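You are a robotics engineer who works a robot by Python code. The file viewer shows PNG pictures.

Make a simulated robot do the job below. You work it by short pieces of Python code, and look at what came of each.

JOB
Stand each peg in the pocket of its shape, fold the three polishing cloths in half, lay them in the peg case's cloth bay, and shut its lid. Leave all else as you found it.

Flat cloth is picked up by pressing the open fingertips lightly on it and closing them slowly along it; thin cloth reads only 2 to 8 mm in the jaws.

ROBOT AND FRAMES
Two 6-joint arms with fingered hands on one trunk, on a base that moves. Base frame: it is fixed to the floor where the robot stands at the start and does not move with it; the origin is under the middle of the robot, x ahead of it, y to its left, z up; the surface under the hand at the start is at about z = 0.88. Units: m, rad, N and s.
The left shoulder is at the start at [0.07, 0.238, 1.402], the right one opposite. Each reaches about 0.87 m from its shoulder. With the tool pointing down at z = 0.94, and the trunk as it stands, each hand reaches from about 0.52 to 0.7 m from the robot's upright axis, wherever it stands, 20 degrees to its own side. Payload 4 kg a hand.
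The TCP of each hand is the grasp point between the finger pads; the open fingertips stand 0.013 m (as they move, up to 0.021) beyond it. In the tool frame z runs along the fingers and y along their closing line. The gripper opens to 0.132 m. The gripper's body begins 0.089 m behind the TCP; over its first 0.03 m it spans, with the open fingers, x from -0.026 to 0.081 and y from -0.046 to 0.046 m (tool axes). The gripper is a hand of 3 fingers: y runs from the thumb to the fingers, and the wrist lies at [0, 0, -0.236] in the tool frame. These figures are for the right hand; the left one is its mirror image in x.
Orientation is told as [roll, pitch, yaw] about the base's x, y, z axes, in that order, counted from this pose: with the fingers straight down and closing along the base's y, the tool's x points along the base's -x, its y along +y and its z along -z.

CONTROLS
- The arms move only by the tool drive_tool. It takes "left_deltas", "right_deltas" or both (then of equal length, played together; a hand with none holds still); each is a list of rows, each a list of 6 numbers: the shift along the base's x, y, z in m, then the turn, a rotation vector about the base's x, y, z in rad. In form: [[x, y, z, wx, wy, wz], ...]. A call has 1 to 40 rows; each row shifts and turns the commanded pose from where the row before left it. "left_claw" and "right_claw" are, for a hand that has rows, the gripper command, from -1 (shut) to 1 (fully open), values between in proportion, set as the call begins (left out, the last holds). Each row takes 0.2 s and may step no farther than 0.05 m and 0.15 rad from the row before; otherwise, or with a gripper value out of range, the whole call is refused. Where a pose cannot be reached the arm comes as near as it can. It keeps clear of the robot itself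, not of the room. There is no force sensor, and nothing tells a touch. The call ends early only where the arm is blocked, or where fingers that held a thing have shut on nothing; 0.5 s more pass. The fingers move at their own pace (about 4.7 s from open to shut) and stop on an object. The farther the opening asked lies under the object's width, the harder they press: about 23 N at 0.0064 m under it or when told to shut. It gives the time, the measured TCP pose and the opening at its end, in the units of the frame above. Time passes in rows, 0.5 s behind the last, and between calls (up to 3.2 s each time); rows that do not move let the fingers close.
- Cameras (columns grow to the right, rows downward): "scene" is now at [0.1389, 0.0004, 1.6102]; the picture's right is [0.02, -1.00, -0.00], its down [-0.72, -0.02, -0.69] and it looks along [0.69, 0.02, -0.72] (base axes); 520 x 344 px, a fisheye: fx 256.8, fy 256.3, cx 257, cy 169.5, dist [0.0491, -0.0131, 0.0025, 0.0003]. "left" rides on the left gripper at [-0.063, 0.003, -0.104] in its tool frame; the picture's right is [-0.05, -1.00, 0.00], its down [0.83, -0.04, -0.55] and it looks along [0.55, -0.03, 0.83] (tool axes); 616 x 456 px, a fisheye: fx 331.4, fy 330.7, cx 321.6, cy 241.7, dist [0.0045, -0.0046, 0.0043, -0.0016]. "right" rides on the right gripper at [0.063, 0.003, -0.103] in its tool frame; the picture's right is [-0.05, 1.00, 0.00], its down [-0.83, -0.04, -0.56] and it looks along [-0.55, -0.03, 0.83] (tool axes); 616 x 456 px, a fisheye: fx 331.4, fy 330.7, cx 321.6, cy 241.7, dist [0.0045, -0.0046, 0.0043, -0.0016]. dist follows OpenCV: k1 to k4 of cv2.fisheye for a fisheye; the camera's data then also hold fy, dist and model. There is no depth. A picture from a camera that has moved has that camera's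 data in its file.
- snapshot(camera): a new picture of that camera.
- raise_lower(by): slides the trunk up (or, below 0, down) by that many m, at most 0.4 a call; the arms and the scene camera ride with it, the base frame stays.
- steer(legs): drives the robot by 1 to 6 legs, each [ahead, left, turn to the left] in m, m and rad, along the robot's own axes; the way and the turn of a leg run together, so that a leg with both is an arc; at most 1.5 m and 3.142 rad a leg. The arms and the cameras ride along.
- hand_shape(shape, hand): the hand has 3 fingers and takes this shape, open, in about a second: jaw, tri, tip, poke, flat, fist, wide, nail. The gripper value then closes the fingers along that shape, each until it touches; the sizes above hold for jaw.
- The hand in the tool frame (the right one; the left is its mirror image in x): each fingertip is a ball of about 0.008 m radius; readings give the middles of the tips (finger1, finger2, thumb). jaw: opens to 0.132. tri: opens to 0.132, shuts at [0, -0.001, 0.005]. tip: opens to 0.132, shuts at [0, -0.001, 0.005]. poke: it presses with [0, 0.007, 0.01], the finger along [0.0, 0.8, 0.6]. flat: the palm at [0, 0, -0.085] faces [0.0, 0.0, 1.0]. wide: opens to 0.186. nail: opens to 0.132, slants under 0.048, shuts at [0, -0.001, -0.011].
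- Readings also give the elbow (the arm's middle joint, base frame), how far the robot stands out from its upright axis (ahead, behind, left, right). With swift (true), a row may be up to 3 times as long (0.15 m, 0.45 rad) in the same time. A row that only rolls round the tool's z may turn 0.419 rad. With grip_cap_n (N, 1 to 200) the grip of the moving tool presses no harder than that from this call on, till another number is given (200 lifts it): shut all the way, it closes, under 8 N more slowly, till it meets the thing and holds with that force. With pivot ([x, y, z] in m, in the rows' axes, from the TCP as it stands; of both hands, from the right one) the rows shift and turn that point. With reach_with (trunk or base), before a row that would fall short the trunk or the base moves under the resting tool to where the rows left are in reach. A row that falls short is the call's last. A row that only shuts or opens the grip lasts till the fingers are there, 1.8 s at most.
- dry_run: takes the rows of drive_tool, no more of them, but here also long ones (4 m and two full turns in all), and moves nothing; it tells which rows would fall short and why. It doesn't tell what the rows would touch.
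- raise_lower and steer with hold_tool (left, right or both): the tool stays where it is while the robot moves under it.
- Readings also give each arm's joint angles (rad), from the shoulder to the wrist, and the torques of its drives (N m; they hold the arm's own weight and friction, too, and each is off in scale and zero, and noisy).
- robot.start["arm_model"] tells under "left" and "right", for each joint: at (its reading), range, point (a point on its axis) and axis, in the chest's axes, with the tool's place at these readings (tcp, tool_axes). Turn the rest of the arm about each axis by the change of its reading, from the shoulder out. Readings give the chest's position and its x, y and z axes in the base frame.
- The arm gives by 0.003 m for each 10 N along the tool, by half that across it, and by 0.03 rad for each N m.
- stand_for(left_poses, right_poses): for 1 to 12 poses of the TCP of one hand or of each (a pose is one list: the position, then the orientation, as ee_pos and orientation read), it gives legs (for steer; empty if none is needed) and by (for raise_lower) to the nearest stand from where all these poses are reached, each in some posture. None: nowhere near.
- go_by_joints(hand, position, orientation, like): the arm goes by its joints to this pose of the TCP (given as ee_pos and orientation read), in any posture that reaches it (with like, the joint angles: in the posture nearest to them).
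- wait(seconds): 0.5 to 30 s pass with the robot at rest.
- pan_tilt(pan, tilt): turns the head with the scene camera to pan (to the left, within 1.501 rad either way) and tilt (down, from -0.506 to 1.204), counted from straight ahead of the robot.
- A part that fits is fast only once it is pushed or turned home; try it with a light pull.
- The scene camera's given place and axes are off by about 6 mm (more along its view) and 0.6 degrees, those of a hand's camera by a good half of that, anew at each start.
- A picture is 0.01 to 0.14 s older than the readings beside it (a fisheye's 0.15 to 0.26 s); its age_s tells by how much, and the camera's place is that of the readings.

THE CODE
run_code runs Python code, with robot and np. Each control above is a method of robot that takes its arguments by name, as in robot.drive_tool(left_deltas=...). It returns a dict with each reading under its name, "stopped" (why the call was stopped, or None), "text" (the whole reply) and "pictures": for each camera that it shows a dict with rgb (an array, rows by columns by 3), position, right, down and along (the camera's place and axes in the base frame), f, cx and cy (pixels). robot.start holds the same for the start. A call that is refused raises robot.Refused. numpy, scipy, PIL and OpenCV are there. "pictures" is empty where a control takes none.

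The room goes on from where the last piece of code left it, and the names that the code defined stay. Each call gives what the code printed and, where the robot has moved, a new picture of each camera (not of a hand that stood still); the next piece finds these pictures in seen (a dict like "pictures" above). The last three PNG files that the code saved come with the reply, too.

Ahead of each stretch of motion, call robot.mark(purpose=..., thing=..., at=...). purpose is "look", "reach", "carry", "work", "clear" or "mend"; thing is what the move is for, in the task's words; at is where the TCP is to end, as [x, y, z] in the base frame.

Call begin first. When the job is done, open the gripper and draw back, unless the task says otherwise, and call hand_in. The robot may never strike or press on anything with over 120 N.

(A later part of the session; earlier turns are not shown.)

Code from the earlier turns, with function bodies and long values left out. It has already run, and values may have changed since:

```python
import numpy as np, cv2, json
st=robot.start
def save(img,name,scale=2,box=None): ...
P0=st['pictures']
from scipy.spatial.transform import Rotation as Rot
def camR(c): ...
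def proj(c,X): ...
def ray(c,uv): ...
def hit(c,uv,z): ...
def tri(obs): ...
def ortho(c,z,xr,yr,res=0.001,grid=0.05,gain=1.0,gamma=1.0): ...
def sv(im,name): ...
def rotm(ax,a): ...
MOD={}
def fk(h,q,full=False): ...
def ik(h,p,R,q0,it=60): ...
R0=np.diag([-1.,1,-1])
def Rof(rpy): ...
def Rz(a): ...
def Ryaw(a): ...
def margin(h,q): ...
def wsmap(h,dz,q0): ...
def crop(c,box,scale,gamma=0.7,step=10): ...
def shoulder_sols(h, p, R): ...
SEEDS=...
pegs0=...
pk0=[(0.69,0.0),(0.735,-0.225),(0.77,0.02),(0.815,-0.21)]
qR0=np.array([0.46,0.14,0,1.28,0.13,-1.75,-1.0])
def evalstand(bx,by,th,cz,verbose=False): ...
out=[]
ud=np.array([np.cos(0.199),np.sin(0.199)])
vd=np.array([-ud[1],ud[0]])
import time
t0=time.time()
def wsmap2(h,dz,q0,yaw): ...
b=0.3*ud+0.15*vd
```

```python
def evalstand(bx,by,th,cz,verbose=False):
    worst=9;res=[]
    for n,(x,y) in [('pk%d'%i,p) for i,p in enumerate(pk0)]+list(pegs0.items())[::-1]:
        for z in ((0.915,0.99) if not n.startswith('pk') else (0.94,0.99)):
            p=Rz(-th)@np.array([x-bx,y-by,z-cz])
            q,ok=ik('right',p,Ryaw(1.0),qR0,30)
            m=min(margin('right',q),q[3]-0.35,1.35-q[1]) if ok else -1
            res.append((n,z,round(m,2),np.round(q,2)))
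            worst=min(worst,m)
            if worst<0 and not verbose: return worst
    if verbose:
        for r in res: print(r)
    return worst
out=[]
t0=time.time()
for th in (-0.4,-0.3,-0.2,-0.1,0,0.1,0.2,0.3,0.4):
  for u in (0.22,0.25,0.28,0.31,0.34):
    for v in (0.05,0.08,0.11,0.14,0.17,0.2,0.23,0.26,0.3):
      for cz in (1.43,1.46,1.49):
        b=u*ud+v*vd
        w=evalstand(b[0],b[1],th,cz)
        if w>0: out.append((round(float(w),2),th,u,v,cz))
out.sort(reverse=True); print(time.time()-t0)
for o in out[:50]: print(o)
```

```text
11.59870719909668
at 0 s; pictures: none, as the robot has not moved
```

```python
m=MOD['right']
print(np.linalg.norm(m['pt'][3]-m['pt'][1]),np.linalg.norm(m['pt'][5]-m['pt'][3]),np.linalg.norm(m['tcp']-m['pt'][5]))
for cfg in [(0.1,0.28,0.14,1.47),(0.2,0.28,0.11,1.47),(0.0,0.31,0.14,1.47)]:
    th,u,v,cz=cfg; b=u*ud+v*vd; print(cfg,b); evalstand(b[0],b[1],th,cz,True)
```

```text
0.32199113341829766 0.3168385235415668 0.23640109982823684
(0.1, 0.28, 0.14, 1.47) [0.24679765 0.19259003]
('pk0', 0.94, np.float64(0.26), array([ 0.03, -0.  ,  0.  ,  1.71, -0.  , -1.74, -2.57]))
('pk0', 0.99, np.float64(0.11), array([ 0.05, -0.  ,  0.  ,  1.85, -0.  , -1.9 , -2.57]))
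('pk1', 0.94, np.float64(0.46), array([ 0.14,  0.58,  0.  ,  1.37,  0.58, -1.54, -2.68]))
('pk1', 0.99, np.float64(0.35), array([ 0.13,  0.66,  0.  ,  1.51,  0.66, -1.65, -2.61]))
('pk2', 0.94, np.float64(0.33), array([ 0.29, -0.03,  0.  ,  1.39, -0.03, -1.68, -2.56]))
('pk2', 0.99, np.float64(0.18), array([ 0.3 , -0.03,  0.  ,  1.53, -0.03, -1.83, -2.57]))
('pk3', 0.94, np.float64(0.5), array([ 0.46,  0.44,  0.  ,  0.99,  0.39, -1.5 , -2.81]))
('pk3', 0.99, np.float64(0.36), array([ 0.45,  0.48,  0.  ,  1.16,  0.44, -1.65, -2.76]))
('white', 0.915, -1, array([ 1.07, -0.08,  0.  ,  0.03, -0.04, -1.09, -2.47]))
('white', 0.99, -1, array([ 1.17, -0.09,  0.  ,  0.03, -0.04, -1.2 , -2.47]))
('yellow', 0.915, -1, array([ 1.01, -0.22,  0.  ,  0.1 , -0.13, -1.12, -2.3 ]))
('yellow', 0.99, -1, array([ 1.01, -0.24,  0.  ,  0.3 , -0.13, -1.33, -2.33]))
('orange', 0.915, np.float64(0.25), array([ 0.72, -0.15,  0.  ,  0.6 , -0.11, -1.34, -2.44]))
('orange', 0.99, np.float64(0.23), array([ 0.65, -0.17,  0.  ,  0.97, -0.13, -1.63, -2.47]))
('pink', 0.915, -1, array([ 0.91, -0.34,  0.  ,  0.19, -0.22, -1.14, -2.2 ]))
('pink', 0.99, np.float64(0.01), array([ 0.68, -0.39,  0.  ,  0.84, -0.3 , -1.56, -2.31]))
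('brown', 0.915, np.float64(0.1), array([ 0.59, -0.3 ,  0.  ,  0.78, -0.25, -1.4 , -2.36]))
('brown', 0.99, np.float64(0.05), array([ 0.54, -0.35,  0.  ,  1.09, -0.3 , -1.66, -2.41]))
('blue', 0.915, -1, array([ 0.33, -0.4 ,  0.  ,  1.13, -0.39, -1.49, -2.4 ]))
('blue', 0.99, -1, array([ 0.31, -0.4 ,  0.  ,  1.37, -0.47, -1.71, -2.48]))
('black', 0.915, -1, array([ 0.19, -0.4 ,  0.  ,  1.26, -0.54, -1.49, -2.41]))
('black', 0.99, -1, array([ 0.16, -0.4 ,  0.  ,  1.53, -0.67, -1.7 , -2.54]))
('red', 0.915, -1, array([ 0.13, -0.4 ,  0.  ,  1.42, -0.41, -1.56, -2.51]))
('red', 0.99, -1, array([ 0.13, -0.4 ,  0.  ,  1.64, -0.51, -1.76, -2.6 ]))
('purple', 0.915, np.float64(0.16), array([ 0.1 , -0.24,  0.  ,  1.51, -0.24, -1.62, -2.56]))
('purple', 0.99, np.float64(0.1), array([ 0.12, -0.3 ,  0.  ,  1.72, -0.31, -1.84, -2.62]))
('teal', 0.915, np.float64(0.06), array([-0.08, -0.34,  0.  ,  1.69, -0.34, -1.61, -2.61]))
('teal', 0.99, -1, array([-0.06, -0.4 ,  0.  ,  1.9 , -0.45, -1.81, -2.71]))
(0.2, 0.28, 0.11, 1.47) [0.25272832 0.16318209]
('pk0', 0.94, np.float64(0.26), array([-0.05,  0.04,  0.  ,  1.8 ,  0.04, -1.75, -2.56]))
('pk0', 0.99, np.float64(0.1), array([-0.03,  0.04,  0.  ,  1.93,  0.05, -1.91, -2.55]))
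('pk1', 0.94, np.float64(0.53), array([-0.05,  0.71,  0.  ,  1.52,  0.71, -1.48, -2.61]))
('pk1', 0.99, np.float64(0.46), array([-0.08,  0.83,  0.  ,  1.65,  0.83, -1.55, -2.51]))
('pk2', 0.94, np.float64(0.3), array([ 0.21,  0.02,  0.  ,  1.5 ,  0.02, -1.71, -2.57]))
('pk2', 0.99, np.float64(0.15), array([ 0.22,  0.02,  0.  ,  1.63,  0.02, -1.86, -2.57]))
('pk3', 0.94, np.float64(0.48), array([ 0.28,  0.54,  0.  ,  1.19,  0.52, -1.53, -2.76]))
('pk3', 0.99, np.float64(0.35), array([ 0.27,  0.61,  0.  ,  1.34,  0.59, -1.65, -2.7 ]))
('white', 0.915, -1, array([ 1.02, -0.03,  0.  ,  0.1 , -0.02, -1.12, -2.53]))
('white', 0.99, -1, array([ 1.03, -0.03,  0.  ,  0.3 , -0.02, -1.33, -2.54]))
('yellow', 0.915, -1, array([ 0.83, -0.18,  0.  ,  0.43, -0.13, -1.27, -2.38]))
('yellow', 0.99, np.float64(0.2), array([ 0.88, -0.2 ,  0.  ,  0.56, -0.13, -1.45, -2.4 ]))
('orange', 0.915, np.float64(0.29), array([ 0.6 , -0.11,  0.  ,  0.83, -0.09, -1.43, -2.5 ]))
('orange', 0.99, np.float64(0.28), array([ 0.56, -0.12,  0.  ,  1.12, -0.1 , -1.69, -2.52]))
('pink', 0.915, np.float64(0.09), array([ 0.7 , -0.31,  0.  ,  0.58, -0.24, -1.32, -2.3 ]))
('pink', 0.99, np.float64(0.05), array([ 0.62, -0.36,  0.  ,  0.96, -0.29, -1.61, -2.37]))
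('brown', 0.915, np.float64(0.13), array([ 0.51, -0.27,  0.  ,  0.92, -0.23, -1.46, -2.41]))
('brown', 0.99, np.float64(0.09), array([ 0.49, -0.31,  0.  ,  1.19, -0.28, -1.7 , -2.46]))
('blue', 0.915, np.float64(0.01), array([ 0.29, -0.39,  0.  ,  1.2 , -0.37, -1.52, -2.43]))
('blue', 0.99, -1, array([ 0.28, -0.4 ,  0.  ,  1.44, -0.45, -1.73, -2.51]))
('black', 0.915, -1, array([ 0.17, -0.4 ,  0.  ,  1.3 , -0.51, -1.51, -2.44]))
('black', 0.99, -1, array([ 0.15, -0.4 ,  0.  ,  1.56, -0.64, -1.71, -2.56]))
('red', 0.915, np.float64(0.01), array([ 0.09, -0.39,  0.  ,  1.48, -0.39, -1.57, -2.53]))
('red', 0.99, -1, array([ 0.09, -0.4 ,  0.  ,  1.69, -0.49, -1.77, -2.63]))
('purple', 0.915, np.float64(0.18), array([ 0.05, -0.22,  0.  ,  1.59, -0.22, -1.64, -2.57]))
('purple', 0.99, np.float64(0.13), array([ 0.07, -0.27,  0.  ,  1.79, -0.28, -1.86, -2.63]))
('teal', 0.915, np.float64(0.07), array([-0.13, -0.33,  0.  ,  1.75, -0.33, -1.61, -2.63]))
('teal', 0.99, -1, array([-0.11, -0.4 ,  0.  ,  1.96, -0.44, -1.81, -2.73]))
(0.0, 0.31, 0.14, 1.47) [0.27620559 0.19852071]
('pk0', 0.94, np.float64(0.27), array([ 0.  , -0.13,  0.  ,  1.74, -0.13, -1.74, -2.59]))
('pk0', 0.99, np.float64(0.11), array([ 0.03, -0.15,  0.  ,  1.87, -0.16, -1.89, -2.62]))
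('pk1', 0.94, np.float64(0.41), array([ 0.17,  0.48,  0.  ,  1.4 ,  0.47, -1.59, -2.65]))
('pk1', 0.99, np.float64(0.29), array([ 0.17,  0.54,  0.  ,  1.54,  0.54, -1.72, -2.59]))
('pk2', 0.94, np.float64(0.26), array([ 0.26, -0.15,  0.  ,  1.42, -0.14, -1.68, -2.55]))
('pk2', 0.99, np.float64(0.18), array([ 0.27, -0.16,  0.  ,  1.55, -0.16, -1.83, -2.57]))
('pk3', 0.94, np.float64(0.47), array([ 0.47,  0.35,  0.  ,  1.03,  0.31, -1.53, -2.75]))
('pk3', 0.99, np.float64(0.32), array([ 0.46,  0.38,  0.  ,  1.2 ,  0.34, -1.69, -2.71]))
('white', 0.915, -1, array([ 1.06, -0.17,  0.  ,  0.03, -0.09, -1.09, -2.35]))
('white', 0.99, -1, array([ 0.96, -0.19,  0.  ,  0.43, -0.11, -1.4 , -2.38]))
('yellow', 0.915, -1, array([ 0.96, -0.31,  0.  ,  0.16, -0.2 , -1.14, -2.2 ]))
('yellow', 0.99, -1, array([ 1.05, -0.34,  0.  ,  0.19, -0.17, -1.27, -2.22]))
('orange', 0.915, np.float64(0.16), array([ 0.67, -0.25,  0.  ,  0.67, -0.2 , -1.36, -2.37]))
('orange', 0.99, np.float64(0.12), array([ 0.6 , -0.28,  0.  ,  1.01, -0.23, -1.64, -2.42]))
('pink', 0.915, -1, array([ 0.76, -0.4 ,  0.  ,  0.4 , -0.33, -1.24, -2.15]))
('pink', 0.99, -1, array([ 0.6 , -0.4 ,  0.  ,  0.91, -0.41, -1.57, -2.27]))
('brown', 0.915, -1, array([ 0.53, -0.4 ,  0.  ,  0.83, -0.35, -1.4 , -2.3 ]))
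('brown', 0.99, -1, array([ 0.48, -0.4 ,  0.  ,  1.13, -0.41, -1.65, -2.38]))
('blue', 0.915, -1, array([ 0.25, -0.4 ,  0.  ,  1.18, -0.51, -1.48, -2.38]))
('blue', 0.99, -1, array([ 0.22, -0.4 ,  0.  ,  1.45, -0.63, -1.7 , -2.5 ]))
('black', 0.915, -1, array([ 0.07, -0.4 ,  0.  ,  1.36, -0.69, -1.48, -2.43]))
('black', 0.99, -1, array([ 0.04, -0.4 ,  0.  ,  1.67, -0.95, -1.67, -2.65]))
('red', 0.915, -1, array([ 0.05, -0.4 ,  0.  ,  1.45, -0.53, -1.53, -2.51]))
('red', 0.99, -1, array([ 0.04, -0.4 ,  0.  ,  1.7 , -0.69, -1.72, -2.65]))
('purple', 0.915, np.float64(0.04), array([ 0.05, -0.36,  0.  ,  1.53, -0.36, -1.59, -2.56]))
('purple', 0.99, -1, array([ 0.06, -0.4 ,  0.  ,  1.74, -0.46, -1.79, -2.65]))
('teal', 0.915, -1, array([-0.14, -0.4 ,  0.  ,  1.71, -0.46, -1.56, -2.63]))
('teal', 0.99, -1, array([-0.13, -0.4 ,  0.  ,  1.94, -0.62, -1.74, -2.78]))
at 0 s; pictures: none, as the robot has not moved
```

```python
def marg(bx,by,th,cz,x,y,z):
    p=Rz(-th)@np.array([x-bx,y-by,z-cz])
    q,ok=ik('right',p,Ryaw(1.3),qR0,30)
    return min(margin('right',q),q[3]-0.35,1.4-q[1]) if ok else -1
def evalstand2(bx,by,th,czs=(1.49,1.45,1.41,1.37),verbose=False):
    worst=9
    for n,(x,y) in [('pk%d'%i,p) for i,p in enumerate(pk0)]+[(k,pegs0[k]) for k in ('white','black','teal','yellow','pink')]:
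        ms=[min(marg(bx,by,th,cz,x,y,z) for z in ((0.915,0.99) if not n.startswith('pk') else (0.94,0.99))) for cz in czs]
        if verbose: print(n,np.round(ms,2))
        worst=min(worst,max(ms))
        if worst<0 and not verbose: return worst
    return worst
out=[];t0=time.time()
for th in (-0.2,-0.1,0,0.1,0.2,0.3):
  for u in (0.25,0.28,0.31,0.34,0.37):
    for v in (0.11,0.14,0.17,0.2,0.23,0.26,0.29):
        b=u*ud+v*vd
        w=evalstand2(b[0],b[1],th)
        if w>0: out.append((round(float(w),2),th,u,v))
out.sort(reverse=True); print(time.time()-t0)
for o in out[:30]: print(o)
if out:
    _,th,u,v=out[0]; b=u*ud+v*vd; evalstand2(b[0],b[1],th,verbose=True)
```

```text
22.403625965118408
at 0 s; pictures: none, as the robot has not moved
```

```python
for cfg in [(0.1,0.34,0.22),(0.2,0.32,0.18),(0.0,0.34,0.25)]:
    th,u,v=cfg; b=u*ud+v*vd; print(cfg,b); evalstand2(b[0],b[1],th,verbose=True)
```

```text
(0.1, 0.34, 0.22) [0.2897984  0.28287256]
pk0 [ 0.23  0.13  0.03 -1.  ]
pk1 [-1.   -1.    0.26  0.09]
pk2 [ 0.21  0.1  -1.   -1.  ]
pk3 [-1 -1 -1 -1]
white [-1.   -1.    0.28  0.17]
black [-1 -1 -1 -1]
teal [ 0.17  0.04 -1.   -1.  ]
yellow [0.19 0.26 0.18 0.07]
pink [ 0.11  0.09  0.07 -1.  ]
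(0.2, 0.32, 0.18) [0.27810067 0.23970819]
pk0 [ 0.24  0.13  0.03 -1.  ]
pk1 [-1.    0.19 -1.   -1.  ]
pk2 [ 0.21  0.1  -1.   -1.  ]
pk3 [-1.   -1.   -1.    0.31]
white [-1.    0.09  0.26  0.15]
black [-1 -1 -1 -1]
teal [ 0.18  0.05 -1.   -1.  ]
yellow [0.21 0.29 0.17 0.06]
pink [ 0.14  0.12  0.1  -1.  ]
(0.0, 0.34, 0.25) [0.28386773 0.31228051]
pk0 [ 0.21  0.09 -1.   -1.  ]
pk1 [-1.   -1.   -1.    0.26]
pk2 [ 0.23  0.11 -1.   -1.  ]
pk3 [-1 -1 -1 -1]
white [-1.   -1.   -1.    0.08]
black [-1 -1 -1 -1]
teal [ 0.17  0.04 -1.   -1.  ]
yellow [-1.    0.18  0.21  0.14]
pink [0.08 0.06 0.03 0.01]
at 0 s; pictures: none, as the robot has not moved
```

```python
from scipy.spatial.transform import Slerp
S=dict(st)   # latest readings
def upd(r):
    for k,v in r.items():
        if k not in('pictures','text'): S[k]=v
    return r
def pose(h): return np.array(S[h+'_ee_pos'],float),Rof(S[h+'_orientation'])
def rpy(R): return Rot.from_matrix(R@R0.T).as_euler('xyz')
def chestT():
    A=np.array(S['chest axes']).T; U,_,Vt=np.linalg.svd(A); return np.array(S['chest position']),U@Vt
def dense(p0,Rs,wps,blend=0.03):
    # wps: list of (p, R or rotvec-from-previous); returns dense poses with rounded corners
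    P=[np.array(p0,float)];RR=[Rs];rv=[]
    for w in wps:
        p,Rw=w[0],w[1]
        P.append(np.array(p,float) if p is not None else P[-1])
        if Rw is None: r=np.zeros(3)
        elif np.shape(Rw)==(3,): r=np.array(Rw,float)
        else: r=Rot.from_matrix(Rw@RR[-1].T).as_rotvec()
        rv.append(r); RR.append(Rot.from_rotvec(r).as_matrix()@RR[-1])
    n=len(P)-1
    def at(s):
        i=min(int(s),n-1); f=s-i
        return P[i]+f*(P[i+1]-P[i]),Rot.from_rotvec(rv[i]*f).as_matrix()@RR[i]
    L=[max(np.linalg.norm(P[i+1]-P[i]),1e-6) for i in range(n)]
    out=[]
    for s in np.linspace(0,n,n*100+1):
        p,Rr=at(s); k=int(round(s))
        if 0<k<n:
            bl=wps[k-1][2] if len(wps[k-1])>2 else blend
            if bl>0:
                a=min(bl/L[k-1],0.5); b=min(bl/L[k],0.5)
                if k-a<=s<=k+b:
                    t=0.5*(s-(k-a))/a if s<=k else 0.5+0.5*(s-k)/b
                    A=at(k-a)[0];C=at(k+b)[0]; p=(1-t)**2*A+2*t*(1-t)*P[k]+t*t*C
        out.append((p,Rr))
    return out
def timing(Ds,v,w,nmin=1,ramp=2.0):
    # common timing for one or two dense paths of equal length
    ds=np.zeros(len(Ds[0])-1)
    for D in Ds:
        p=np.array([d[0] for d in D]); r=Rot.from_matrix(np.array([d[1] for d in D]))
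        ds=np.maximum(ds,np.maximum(np.linalg.norm(np.diff(p,axis=0),axis=1)/v,(r[1:]*r[:-1].inv()).magnitude()/w))
    s=np.r_[0,np.cumsum(ds+1e-9)]; T=s[-1]
    n=max(int(np.ceil(T)),nmin)
    while True:
        k=np.arange(n)+0.5; wt=np.minimum(1,np.minimum(k,n-k)/ramp+0.1)
        if T*wt.max()/wt.sum()<=1.0: break
        n+=1
    return np.interp(np.r_[0,np.cumsum(wt)]/wt.sum()*T,s,np.arange(len(s)))
def sample(D,idx):
    out=[]
    for x in idx:
        i=min(int(x),len(D)-2); f=x-i
        out.append((D[i][0]*(1-f)+D[i+1][0]*f,Rot.from_rotvec(Rot.from_matrix(D[i+1][1]@D[i][1].T).as_rotvec()*f).as_matrix()@D[i][1]))
    return out
def torows(Ps): return [list(map(float,np.r_[b[0]-a[0],Rot.from_matrix(b[1]@a[1].T).as_rotvec()])) for a,b in zip(Ps[:-1],Ps[1:])]
def plan(h,wps,v=0.04,w=0.13,nmin=1,start=None,blend=0.03,ramp=2.0):
    p0,Rs=start if start is not None else pose(h)
    D=dense(p0,Rs,wps,blend); return sample(D,timing([D],v,w,nmin,ramp))
def simq(h,Ps,q0=None,ch=None,verbose=True):
    c,Rc=ch if ch is not None else chestT(); q=np.array(S[h+'_joint angles'] if q0 is None else q0); qs=[];oks=[]
    for p,R in Ps:
        q,ok=ik(h,Rc.T@(p-c),Rc.T@R,q); qs.append(q.copy()); oks.append(ok)
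    qs=np.array(qs)
    if verbose: print(h,'rows',len(Ps)-1,'ok',all(oks),'margin %.2f'%min(margin(h,q) for q in qs),'j7 %.2f..%.2f'%(qs[:,6].min(),qs[:,6].max()),'maxstep %.2f'%np.abs(np.diff(qs,axis=0)).max(),'end',np.round(qs[-1],2))
    return qs,oks
Ps=plan('left',[((0.57,0.30,1.02),Rof([0,-0.12,0])),((0.36,0.47,1.05),Rof([0,-0.15,0]))],blend=0.08)
qs,oks=simq('left',Ps); print(np.round(qs,2))
print(robot.dry_run(left_deltas=torows(Ps))['text'])
```

```text
left rows 13 ok False margin 0.05 j7 1.57..2.15 maxstep 0.67 end [-0.46  1.67  0.    2.11  1.4  -1.03  2.15]
[[ 0.7  -0.22  0.    1.08 -0.17 -1.79  1.67]
 [ 0.68 -0.2   0.    1.14 -0.16 -1.81  1.66]
 [ 0.63 -0.14  0.    1.25 -0.12 -1.85  1.62]
 [ 0.58 -0.06  0.    1.36 -0.05 -1.89  1.58]
 [ 0.54  0.03  0.    1.46  0.03 -1.91  1.57]
 [ 0.48  0.13  0.    1.57  0.13 -1.93  1.57]
 [ 0.42  0.25  0.    1.66  0.25 -1.95  1.59]
 [ 0.34  0.37  0.    1.76  0.4  -1.96  1.65]
 [ 0.24  0.53  0.    1.86  0.56 -1.93  1.72]
 [ 0.13  0.73  0.    1.94  0.76 -1.84  1.82]
 [-0.04  1.    0.    2.01  0.98 -1.64  1.94]
 [-0.46  1.67  0.    2.06  1.35 -1.01  2.15]
 [-0.46  1.67  0.    2.1   1.39 -1.02  2.15]
 [-0.46  1.67  0.    2.11  1.4  -1.03  2.15]]
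left hand would fall short: row 11, 12, 13 (row 11: the arm can't take that pose from this posture; short by 0.01 m and 0.0 rad; the last pose is in reach with the trunk moved by -0.35 m; with reach_with the robot looks for a place from which the rows are in reach)
left fingertips at the last pose, as now bent (base frame): [[0.371, 0.545, 1.048], [0.348, 0.545, 1.044], [0.359, 0.396, 1.047]]
at 0 s; pictures: scene
```

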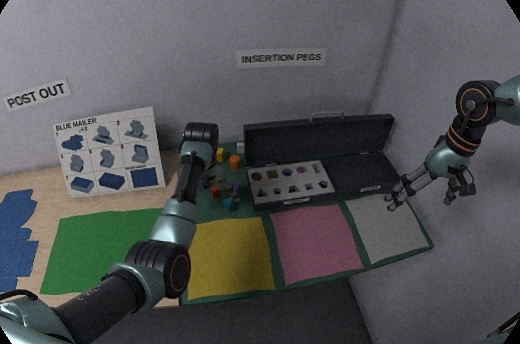

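```python
for tgt,pit in [((0.36,0.34,1.04),-0.35),((0.33,0.33,1.03),-0.35),((0.36,0.33,1.06),-0.45)]:
    Ps=plan('left',[((0.56,0.27,1.02),Rof([0,-0.2,0])),(tgt,Rof([0,pit,0]))],blend=0.08)
    qs,oks=simq('left',Ps); print(np.round(fk('left',qs[-1],True)[2],2))
```

```text
left rows 11 ok False margin 0.07 j7 1.57..2.68 maxstep 0.46 end [-0.59  1.57  0.    2.45  0.77 -1.04  2.68]
[[ 0.07  0.17  0.  ]
 [ 0.07  0.24  0.  ]
 [ 0.09  0.56 -0.02]
 [ 0.16  0.5  -0.06]
 [ 0.28  0.34 -0.14]
 [ 0.3   0.34 -0.19]]
left rows 11 ok False margin 0.00 j7 1.57..2.91 maxstep 0.74 end [-0.74  1.73  0.    2.51  0.63 -0.94  2.91]
[[ 0.07  0.17  0.  ]
 [ 0.07  0.24  0.  ]
 [ 0.12  0.56  0.02]
 [ 0.18  0.49 -0.05]
 [ 0.25  0.32 -0.15]
 [ 0.27  0.32 -0.2 ]]
left rows 11 ok False margin 0.00 j7 1.57..2.96 maxstep 0.74 end [-0.67  1.8   0.    2.51  0.64 -0.9   2.96]
[[ 0.07  0.17  0.  ]
 [ 0.07  0.24  0.  ]
 [ 0.13  0.55  0.04]
 [ 0.19  0.49 -0.03]
 [ 0.27  0.32 -0.13]
 [ 0.29  0.32 -0.18]]
at 0 s; pictures: none, as the robot has not moved
```

```python
for tgt,pit in [((0.38,0.42,0.99),-0.2),((0.36,0.40,0.98),-0.25),((0.38,0.38,0.99),-0.3),((0.35,0.38,0.97),-0.25)]:
    Ps=plan('left',[((0.57,0.29,1.0),Rof([0,-0.15,0])),(tgt,Rof([0,pit,0]))],blend=0.08)
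    qs,oks=simq('left',Ps); print(np.round(fk('left',qs[-1],True)[2][2:5],2))
```

```text
left rows 12 ok True margin 0.14 j7 1.57..2.17 maxstep 0.29 end [-0.49  1.37  0.    2.1   1.03 -1.08  2.17]
[[ 0.06  0.55 -0.07]
 [ 0.16  0.53 -0.11]
 [ 0.33  0.42 -0.18]]
left rows 12 ok False margin 0.14 j7 1.57..2.46 maxstep 0.35 end [-0.69  1.57  0.    2.19  0.89 -0.86  2.46]
[[ 0.09  0.56 -0.02]
 [ 0.17  0.52 -0.08]
 [ 0.3   0.4  -0.19]]
left rows 11 ok True margin 0.14 j7 1.57..2.24 maxstep 0.28 end [-0.48  1.2   0.    2.22  0.81 -1.16  2.24]
[[ 0.04  0.54 -0.12]
 [ 0.13  0.5  -0.15]
 [ 0.31  0.38 -0.18]]
left rows 12 ok True margin 0.14 j7 1.57..2.29 maxstep 0.27 end [-0.59  1.26  0.    2.24  0.8  -1.1   2.29]
[[ 0.04  0.54 -0.1 ]
 [ 0.13  0.51 -0.14]
 [ 0.29  0.38 -0.2 ]]
at 0 s; pictures: none, as the robot has not moved
```

```python
LOG=[]
def show(h):
    p,R=pose(h); print(h,np.round(p,4),'rpy deg',np.round(np.degrees(S[h+'_orientation']),1),'open',S[h+'_opening'],'q',np.round(S[h+'_joint angles'],2),'chest z',S['chest position'][2])
def go(h,wps,claw=None,v=0.04,w=0.13,nmin=1,hold=0,blend=0.03,check=True,start=None,ramp=2.0,**kw):
    Ps=plan(h,wps,v,w,nmin,start,blend,ramp)
    rows=torows(Ps)+[[0.]*6]*hold
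    if check:
        qs,oks=simq(h,Ps,verbose=False)
        if not all(oks):
            simq(h,Ps); raise Exception('model says unreachable rows %s'%[i for i,o in enumerate(oks) if not o])
    a={h+'_deltas':rows}
    if claw is not None: a[h+'_claw']=float(claw)
    r=upd(robot.drive_tool(**a,**kw))
    p,R=pose(h)
    print('rows',len(rows),'stopped',r['stopped'],'err mm',np.round((p-Ps[-1][0])*1000,1),'rot deg',np.round(np.degrees(Rot.from_matrix(R@Ps[-1][1].T).as_rotvec()),2)); show(h)
    return r
robot.mark(purpose='clear',thing='left hand away from the pegs',at=[0.40,0.37,0.99])
r=go('left',[((0.57,0.28,1.0),Rof([0,-0.15,0])),((0.40,0.37,0.99),Rof([0,-0.3,0]))],blend=0.08)
print(r['text']); print(r['pictures'].keys())
```

```text
rows 11 stopped None err mm [-0.9  2.   1.2] rot deg [ 0.16 -0.    0.05]
left [0.3991 0.372  0.9912] rpy deg [  0.2 -17.2   0. ] open 0.132 q [-0.34  0.98  0.    2.2   0.75 -1.35  2.09] chest z 1.4011
t: 3.3
left_ee_pos: [0.3991, 0.372, 0.9912]
left_orientation: [0.003, -0.3, 0.0]
left_opening: 0.132
left_shape: jaw
left_fingertips: [[-0.0115, 0.074, 0.0052], [0.0127, 0.0747, 0.0047], [0.0001, -0.0746, 0.0035]]
left_joint angles: [-0.335, 0.981, 0.0, 2.196, 0.752, -1.351, 2.093]
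left_joint torques: [3.38, 7.04, 0.32, 2.35, 0.05, 0.05, -0.01]
left_elbow: [0.04, 0.504, 1.224]
right_ee_pos: [0.4151, -0.3377, 1.2341]
right_orientation: [0.004, 0.003, -0.003]
right_opening: 0.132
right_shape: jaw
right_fingertips: [[0.0123, 0.0741, 0.0039], [-0.0122, 0.0739, 0.0048], [-0.0001, -0.0752, 0.0034]]
right_joint angles: [-0.251, 2.557, 0.0, 2.114, -0.754, 0.89, 1.946]
right_joint torques: [7.84, 6.52, 0.31, -3.45, 0.16, 0.03, 0.04]
right_elbow: [0.165, -0.415, 1.653]
left joints allow a turn about the tool's z of: [5.061, -0.873]
trunk travel left (down, up): [-0.847, 0.093]
robot x, y, heading: [-0.0007, 0.0011, -0.003]
stands out: [0.47, 0.24, 0.58, 0.49]
chest position: [0.0022, 0.0004, 1.4011]
chest axes: [[1.0, 0.0, -0.0016], [0.0, 1.0, -0.0003], [0.0016, 0.0003, 1.0]]
head pan, tilt: [0.023, 0.805]
dict_keys([])
at 3 s; pictures: scene, left
```

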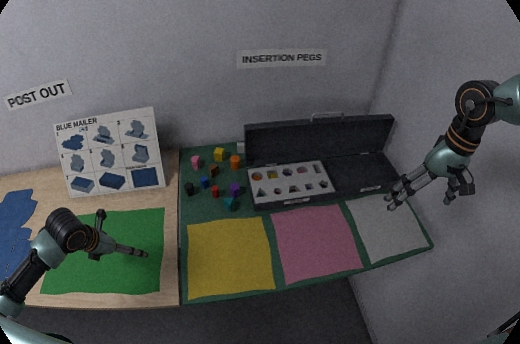

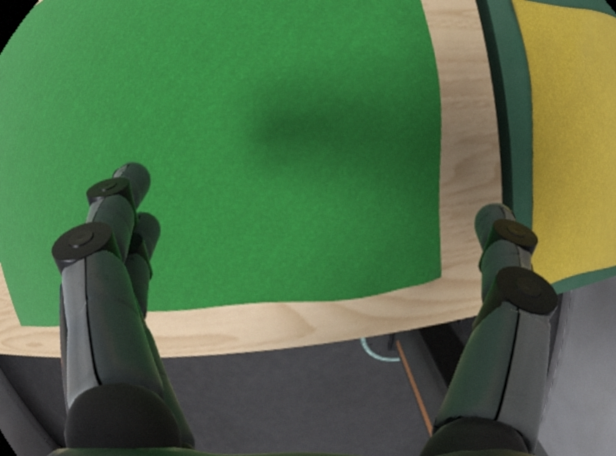

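```python
def snap(cam,n=1):
    ims=[];cs=[]
    for i in range(n):
        r=robot.snapshot(camera=cam); c=r['pictures'][cam]; ims.append(c['rgb'].astype(np.float32)); cs.append(c)
    upd(r)
    c=dict(cs[-1]); c['rgbf']=np.mean(ims,0); c['rgb']=np.clip(c['rgbf']+0.5,0,255).astype(np.uint8)
    c['S']={k:v for k,v in S.items() if k!='arm_model'}
    c['spread']=np.ptp([x['position'] for x in cs],axis=0); c['noise']=float(np.std(ims,0).mean())
    return c
r=robot.snapshot(camera='scene'); print(r.keys()); print(r['text'])
sc1=snap('scene',8); print(sc1['spread'],sc1['noise'],S['t'])
sv(crop(sc1,(170,125,340,220),9),'a.png')
sv(ortho(sc1,0.88,(0.58,1.05),(-0.3,0.35),0.0005,gamma=0.6),'b.png')
```

```text
dict_keys(['stopped', 'text', 'taken', 'pictures'])
taken
[0. 0. 0.] 2.4132683277130127 3.3
at 3 s; pictures: a.png, b.png
```

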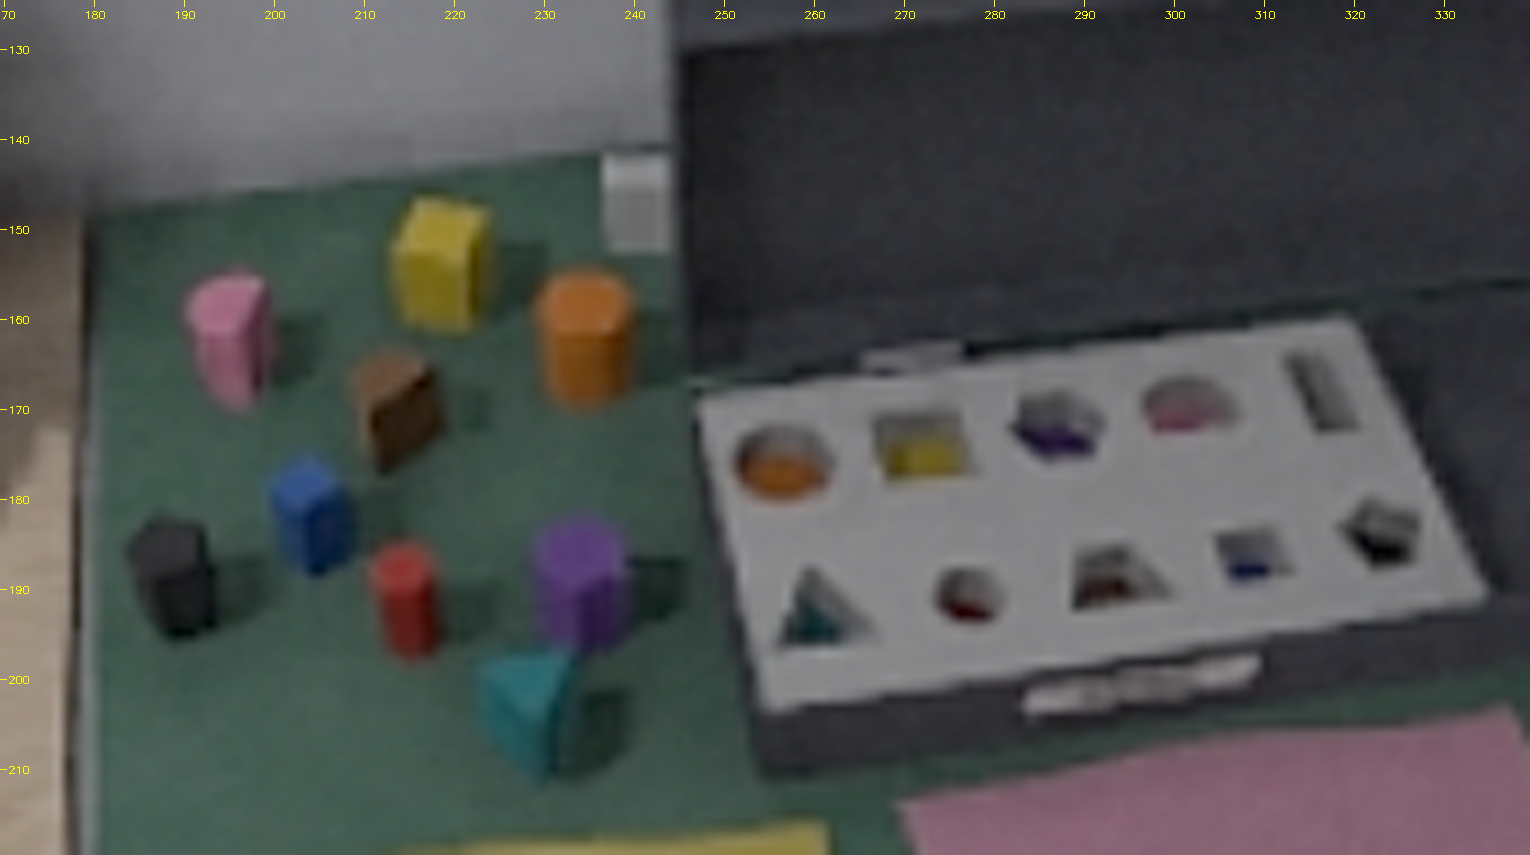

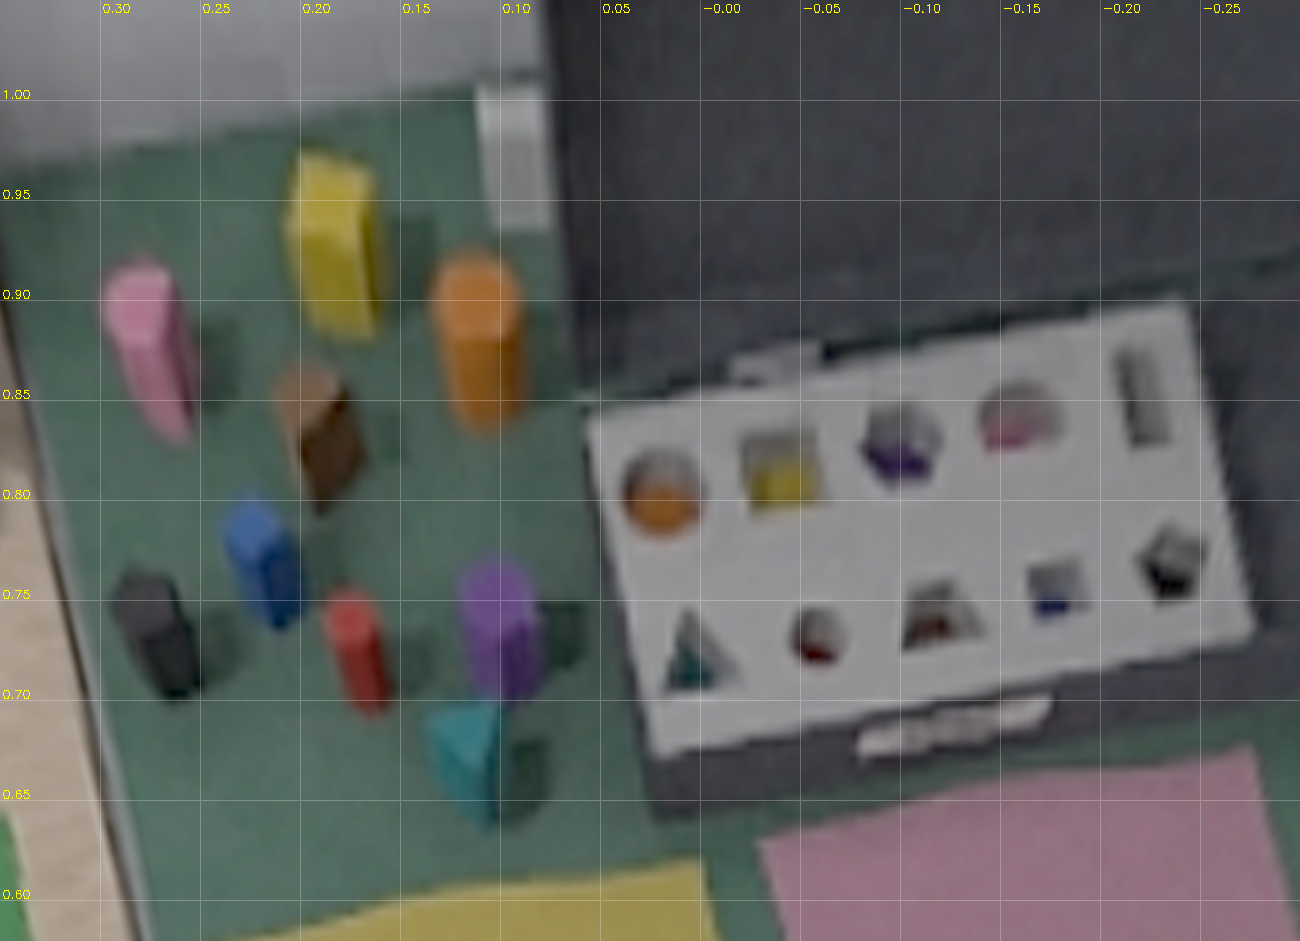

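```python
PEG={'teal':(0.650,0.10),'purple':(0.707,0.087),'red':(0.697,0.154),'black':(0.71,0.25),'blue':(0.742,0.198),'brown':(0.807,0.173),'pink':(0.842,0.253),'orange':(0.845,0.096),'yellow':(0.889,0.166),'white':(0.937,0.073)}
PK={'orange':(0.759,0.007),'yellow':(0.770,-0.05),'purple':(0.782,-0.105),'pink':(0.795,-0.163),'white':(0.805,-0.22),'teal':(0.68,-0.012),'red':(0.691,-0.067),'brown':(0.702,-0.123),'blue':(0.714,-0.18),'black':(0.725,-0.236)}
# analytic margin for tool straight down (right arm, elbow down), tabulated
from scipy.interpolate import RegularGridInterpolator as RGI
gx=np.arange(0.2,0.721,0.02);gy=np.arange(-0.72,0.021,0.02);gz=np.arange(0.36,0.601,0.03)
TAB=np.full((len(gx),len(gy),len(gz)),-0.3)
t0=time.time()
for k,dz in enumerate(gz):
  for i,x in enumerate(gx):
    for j,y in enumerate(gy):
        if np.linalg.norm([x-0.066,y+0.236,dz-0.236])>0.64: continue
        q,ok=ik('right',np.array([x,y,-dz]),Ryaw(1.5),qR0,25)
        if ok: TAB[i,j,k]=min(margin('right',q),(q[3]-0.3)*0.6,(1.45-q[1])*0.6)
print(time.time()-t0)
WS=RGI((gx,gy,gz),TAB,bounds_error=False,fill_value=-0.3)
names=list(PEG)
def pegmarg(bx,by,th,cz):
    pts=[]
    for n in names:
        pts+= [(*PEG[n],0.915),(*PEG[n],0.99),(*PK[n],0.94),(*PK[n],0.99)]
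    p=(np.array(pts)-[bx,by,cz])@Rz(-th).T; p[:,2]*=-1
    return WS(p).reshape(-1,4).min(1)
C=[];M=[]
for th in np.arange(-0.2,0.61,0.1):
  for u in np.arange(0.2,0.341,0.02):
    for v in np.arange(0.0,0.36,0.02):
      for cz in (1.41,1.43,1.45,1.47,1.49):
        b=u*ud+v*vd; C.append((th,u,v,cz)); M.append(pegmarg(b[0],b[1],th,cz))
C=np.array(C);M=np.array(M)
for i,n in enumerate(names):
    k=M[:,i].argmax(); print(n,np.round(M[k,i],2),np.round(C[k],2))
cnt=(M>0.04).sum(1)
for k in np.argsort(-cnt-np.where(M>0.04,M,0).sum(1)*0.1)[:8]: print(np.round(C[k],2),np.round(M[k],2))
```

```text
46.33682465553284
teal 0.29 [0.3  0.3  0.26 1.49]
purple 0.06 [0.3  0.34 0.22 1.43]
red -0.05 [0.2  0.32 0.32 1.43]
black -0.05 [0.5  0.22 0.   1.49]
blue 0.16 [0.5  0.2  0.   1.49]
brown 0.21 [0.4  0.2  0.04 1.43]
pink 0.18 [0.5  0.26 0.04 1.45]
orange 0.02 [0.6  0.34 0.08 1.41]
yellow 0.04 [0.4  0.32 0.02 1.47]
white 0.19 [0.2  0.34 0.02 1.43]
[0.4  0.22 0.04 1.47] [-0.3  -0.3  -0.3  -0.29  0.09  0.2  -0.3  -0.3  -0.3  -0.3 ]
[0.4  0.2  0.04 1.43] [-0.3  -0.3  -0.3  -0.27  0.07  0.21 -0.3  -0.3  -0.3  -0.3 ]
[0.4  0.2  0.04 1.45] [-0.3  -0.3  -0.3  -0.29  0.1   0.15 -0.3  -0.3  -0.3  -0.3 ]
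[0.4  0.22 0.02 1.45] [-0.3  -0.3  -0.3  -0.3   0.05  0.19 -0.3  -0.3  -0.3  -0.3 ]
[0.4  0.22 0.04 1.49] [-0.3  -0.3  -0.3  -0.3   0.1   0.13 -0.3  -0.3  -0.3  -0.3 ]
[0.4  0.2  0.02 1.43] [-0.3  -0.3  -0.3  -0.3   0.07  0.15 -0.3  -0.3  -0.3  -0.3 ]
[0.4  0.2  0.02 1.41] [-0.3  -0.3  -0.3  -0.3   0.06  0.11 -0.3  -0.3  -0.3  -0.3 ]
[0.4  0.22 0.02 1.47] [-0.3  -0.3  -0.3  -0.3   0.06  0.11 -0.3  -0.3  -0.3  -0.3 ]
at 3 s; pictures: none, as the robot has not moved
```

```python
qR0=np.array([0.2,0.3,0,1.5,0.3,-1.65,0.0])
TAB[:]=-0.3
t0=time.time()
for k,dz in enumerate(gz):
  for i,x in enumerate(gx):
    for j,y in enumerate(gy):
        if np.linalg.norm([x-0.066,y+0.236,dz-0.236])>0.64: continue
        q,ok=ik('right',np.array([x,y,-dz]),Ryaw(-1.6),qR0,25)
        if ok: TAB[i,j,k]=min(margin('right',q),(q[3]-0.3)*0.6,(1.45-q[1])*0.6)
print(time.time()-t0)
WS=RGI((gx,gy,gz),TAB,bounds_error=False,fill_value=-0.3)
M=[]
for th,u,v,cz in C:
    b=u*ud+v*vd; M.append(pegmarg(b[0],b[1],th,cz))
M=np.array(M); print(names)
for i,n in enumerate(names):
    k=M[:,i].argmax(); print(n,np.round(M[k,i],2),np.round(C[k],2))
for k in np.argsort(-M.min(1))[:15]: print(np.round(C[k],2),np.round(M[k],2))
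```

```text
24.580742597579956
['teal', 'purple', 'red', 'black', 'blue', 'brown', 'pink', 'orange', 'yellow', 'white']
teal 0.35 [0.3  0.2  0.34 1.49]
purple 0.35 [0.2  0.32 0.34 1.49]
red 0.31 [0.   0.22 0.34 1.49]
black 0.24 [0.3  0.22 0.24 1.49]
blue 0.3 [0.3  0.2  0.22 1.49]
brown 0.34 [0.3  0.24 0.2  1.49]
pink 0.31 [0.3  0.3  0.24 1.49]
orange 0.38 [0.4  0.26 0.26 1.49]
yellow 0.34 [0.5  0.28 0.12 1.49]
white 0.3 [0.3  0.34 0.08 1.49]
[0.2  0.34 0.26 1.47] [0.17 0.17 0.1  0.08 0.07 0.09 0.23 0.22 0.28 0.03]
[0.2  0.34 0.28 1.47] [ 0.22  0.21  0.11  0.12  0.08  0.07  0.23  0.23  0.29 -0.01]
[0.2  0.34 0.24 1.47] [ 0.14  0.14  0.1  -0.05  0.06  0.12  0.22  0.2   0.28  0.08]
[0.3  0.32 0.2  1.49] [ 0.2   0.2   0.16 -0.07 -0.06  0.03  0.25  0.26  0.33  0.09]
[0.2  0.32 0.24 1.45] [ 0.06  0.07  0.01 -0.03  0.06  0.12  0.2   0.17  0.26 -0.07]
[0.3  0.32 0.22 1.49] [ 0.22  0.23  0.16 -0.05 -0.07 -0.03  0.28  0.27  0.33  0.07]
[0.2  0.32 0.26 1.45] [ 0.09  0.1  -0.01  0.07  0.06  0.09  0.21  0.19  0.26 -0.09]
[0.2  0.32 0.28 1.43] [ 0.09  0.08 -0.09 -0.07 -0.08 -0.07  0.15  0.15  0.21 -0.06]
[0.2  0.34 0.24 1.49] [ 0.2   0.2   0.16 -0.02  0.15  0.19  0.22  0.26  0.33 -0.1 ]
[0.3  0.32 0.24 1.49] [ 0.26  0.26  0.12 -0.04 -0.07 -0.05  0.27  0.29  0.34 -0.1 ]
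[0.2  0.32 0.24 1.43] [-0.08 -0.07 -0.12 -0.11 -0.08 -0.03  0.16  0.12  0.2   0.14]
[0.1  0.34 0.3  1.43] [-0.   -0.05 -0.1  -0.06 -0.08  0.03  0.16  0.14  0.22 -0.13]
[0.2  0.32 0.26 1.43] [-0.   -0.01 -0.14 -0.06 -0.08 -0.05  0.15  0.13  0.21  0.1 ]
[0.2  0.32 0.28 1.45] [ 0.14  0.14  0.04  0.07  0.06  0.07  0.2   0.2   0.27 -0.14]
[0.2  0.34 0.26 1.45] [ 0.12  0.12 -0.09 -0.12 -0.14 -0.13  0.17  0.16  0.22  0.2 ]
at 3 s; pictures: none, as the robot has not moved
```

```python
res=[]
for th in np.arange(0.05,0.41,0.05):
  for u in np.arange(0.26,0.331,0.01):
    for v in np.arange(0.18,0.33,0.01):
        b=u*ud+v*vd
        m9=pegmarg(b[0],b[1],th,1.485)
        mw=max(pegmarg(b[0],b[1],th,cz)[9] for cz in (1.37,1.39,1.41,1.43,1.45))
        res.append((min(m9[:9].min(),mw),th,u,v,mw,*m9[:9]))
res=np.array(res); 
for k in np.argsort(-res[:,0])[:15]: print(np.round(res[k],2))
sv(crop(sc1,(0,270,400,344),4,gamma=0.45,step=20),'a.png')
sv(crop(sc1,(230,100,440,260),7,gamma=0.5),'b.png')
sv(crop(P0['right'],(180,240,500,456),5,gamma=0.5),'c.png')
```

```text
[0.17 0.15 0.33 0.32 0.19 0.27 0.26 0.17 0.17 0.17 0.24 0.19 0.32 0.17]
[0.17 0.2  0.32 0.3  0.22 0.28 0.26 0.17 0.17 0.17 0.2  0.3  0.32 0.21]
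[0.16 0.2  0.32 0.31 0.23 0.3  0.28 0.18 0.16 0.17 0.2  0.25 0.33 0.19]
[0.16 0.2  0.33 0.3  0.24 0.29 0.27 0.17 0.16 0.16 0.16 0.29 0.3  0.27]
[0.16 0.15 0.33 0.31 0.22 0.25 0.24 0.16 0.17 0.17 0.24 0.25 0.32 0.18]
[0.16 0.25 0.3  0.27 0.21 0.24 0.24 0.16 0.17 0.17 0.18 0.32 0.32 0.16]
[0.16 0.2  0.33 0.29 0.23 0.27 0.25 0.16 0.16 0.16 0.17 0.28 0.3  0.28]
[0.16 0.2  0.32 0.29 0.22 0.25 0.25 0.16 0.17 0.17 0.2  0.3  0.31 0.22]
[0.16 0.2  0.33 0.31 0.24 0.28 0.29 0.18 0.16 0.17 0.16 0.28 0.31 0.26]
[0.16 0.2  0.32 0.32 0.2  0.29 0.3  0.19 0.16 0.18 0.2  0.19 0.34 0.18]
[0.15 0.25 0.3  0.26 0.21 0.22 0.23 0.15 0.17 0.17 0.19 0.31 0.31 0.17]
[0.15 0.15 0.33 0.3  0.21 0.23 0.23 0.15 0.16 0.17 0.23 0.28 0.31 0.19]
[0.15 0.2  0.32 0.28 0.24 0.23 0.23 0.15 0.16 0.17 0.21 0.29 0.3  0.23]
[0.15 0.2  0.33 0.32 0.22 0.26 0.31 0.19 0.15 0.17 0.16 0.25 0.32 0.25]
[0.15 0.2  0.33 0.28 0.23 0.24 0.24 0.15 0.16 0.16 0.17 0.28 0.29 0.29]
at 3 s; pictures: a.png, b.png, c.png
```

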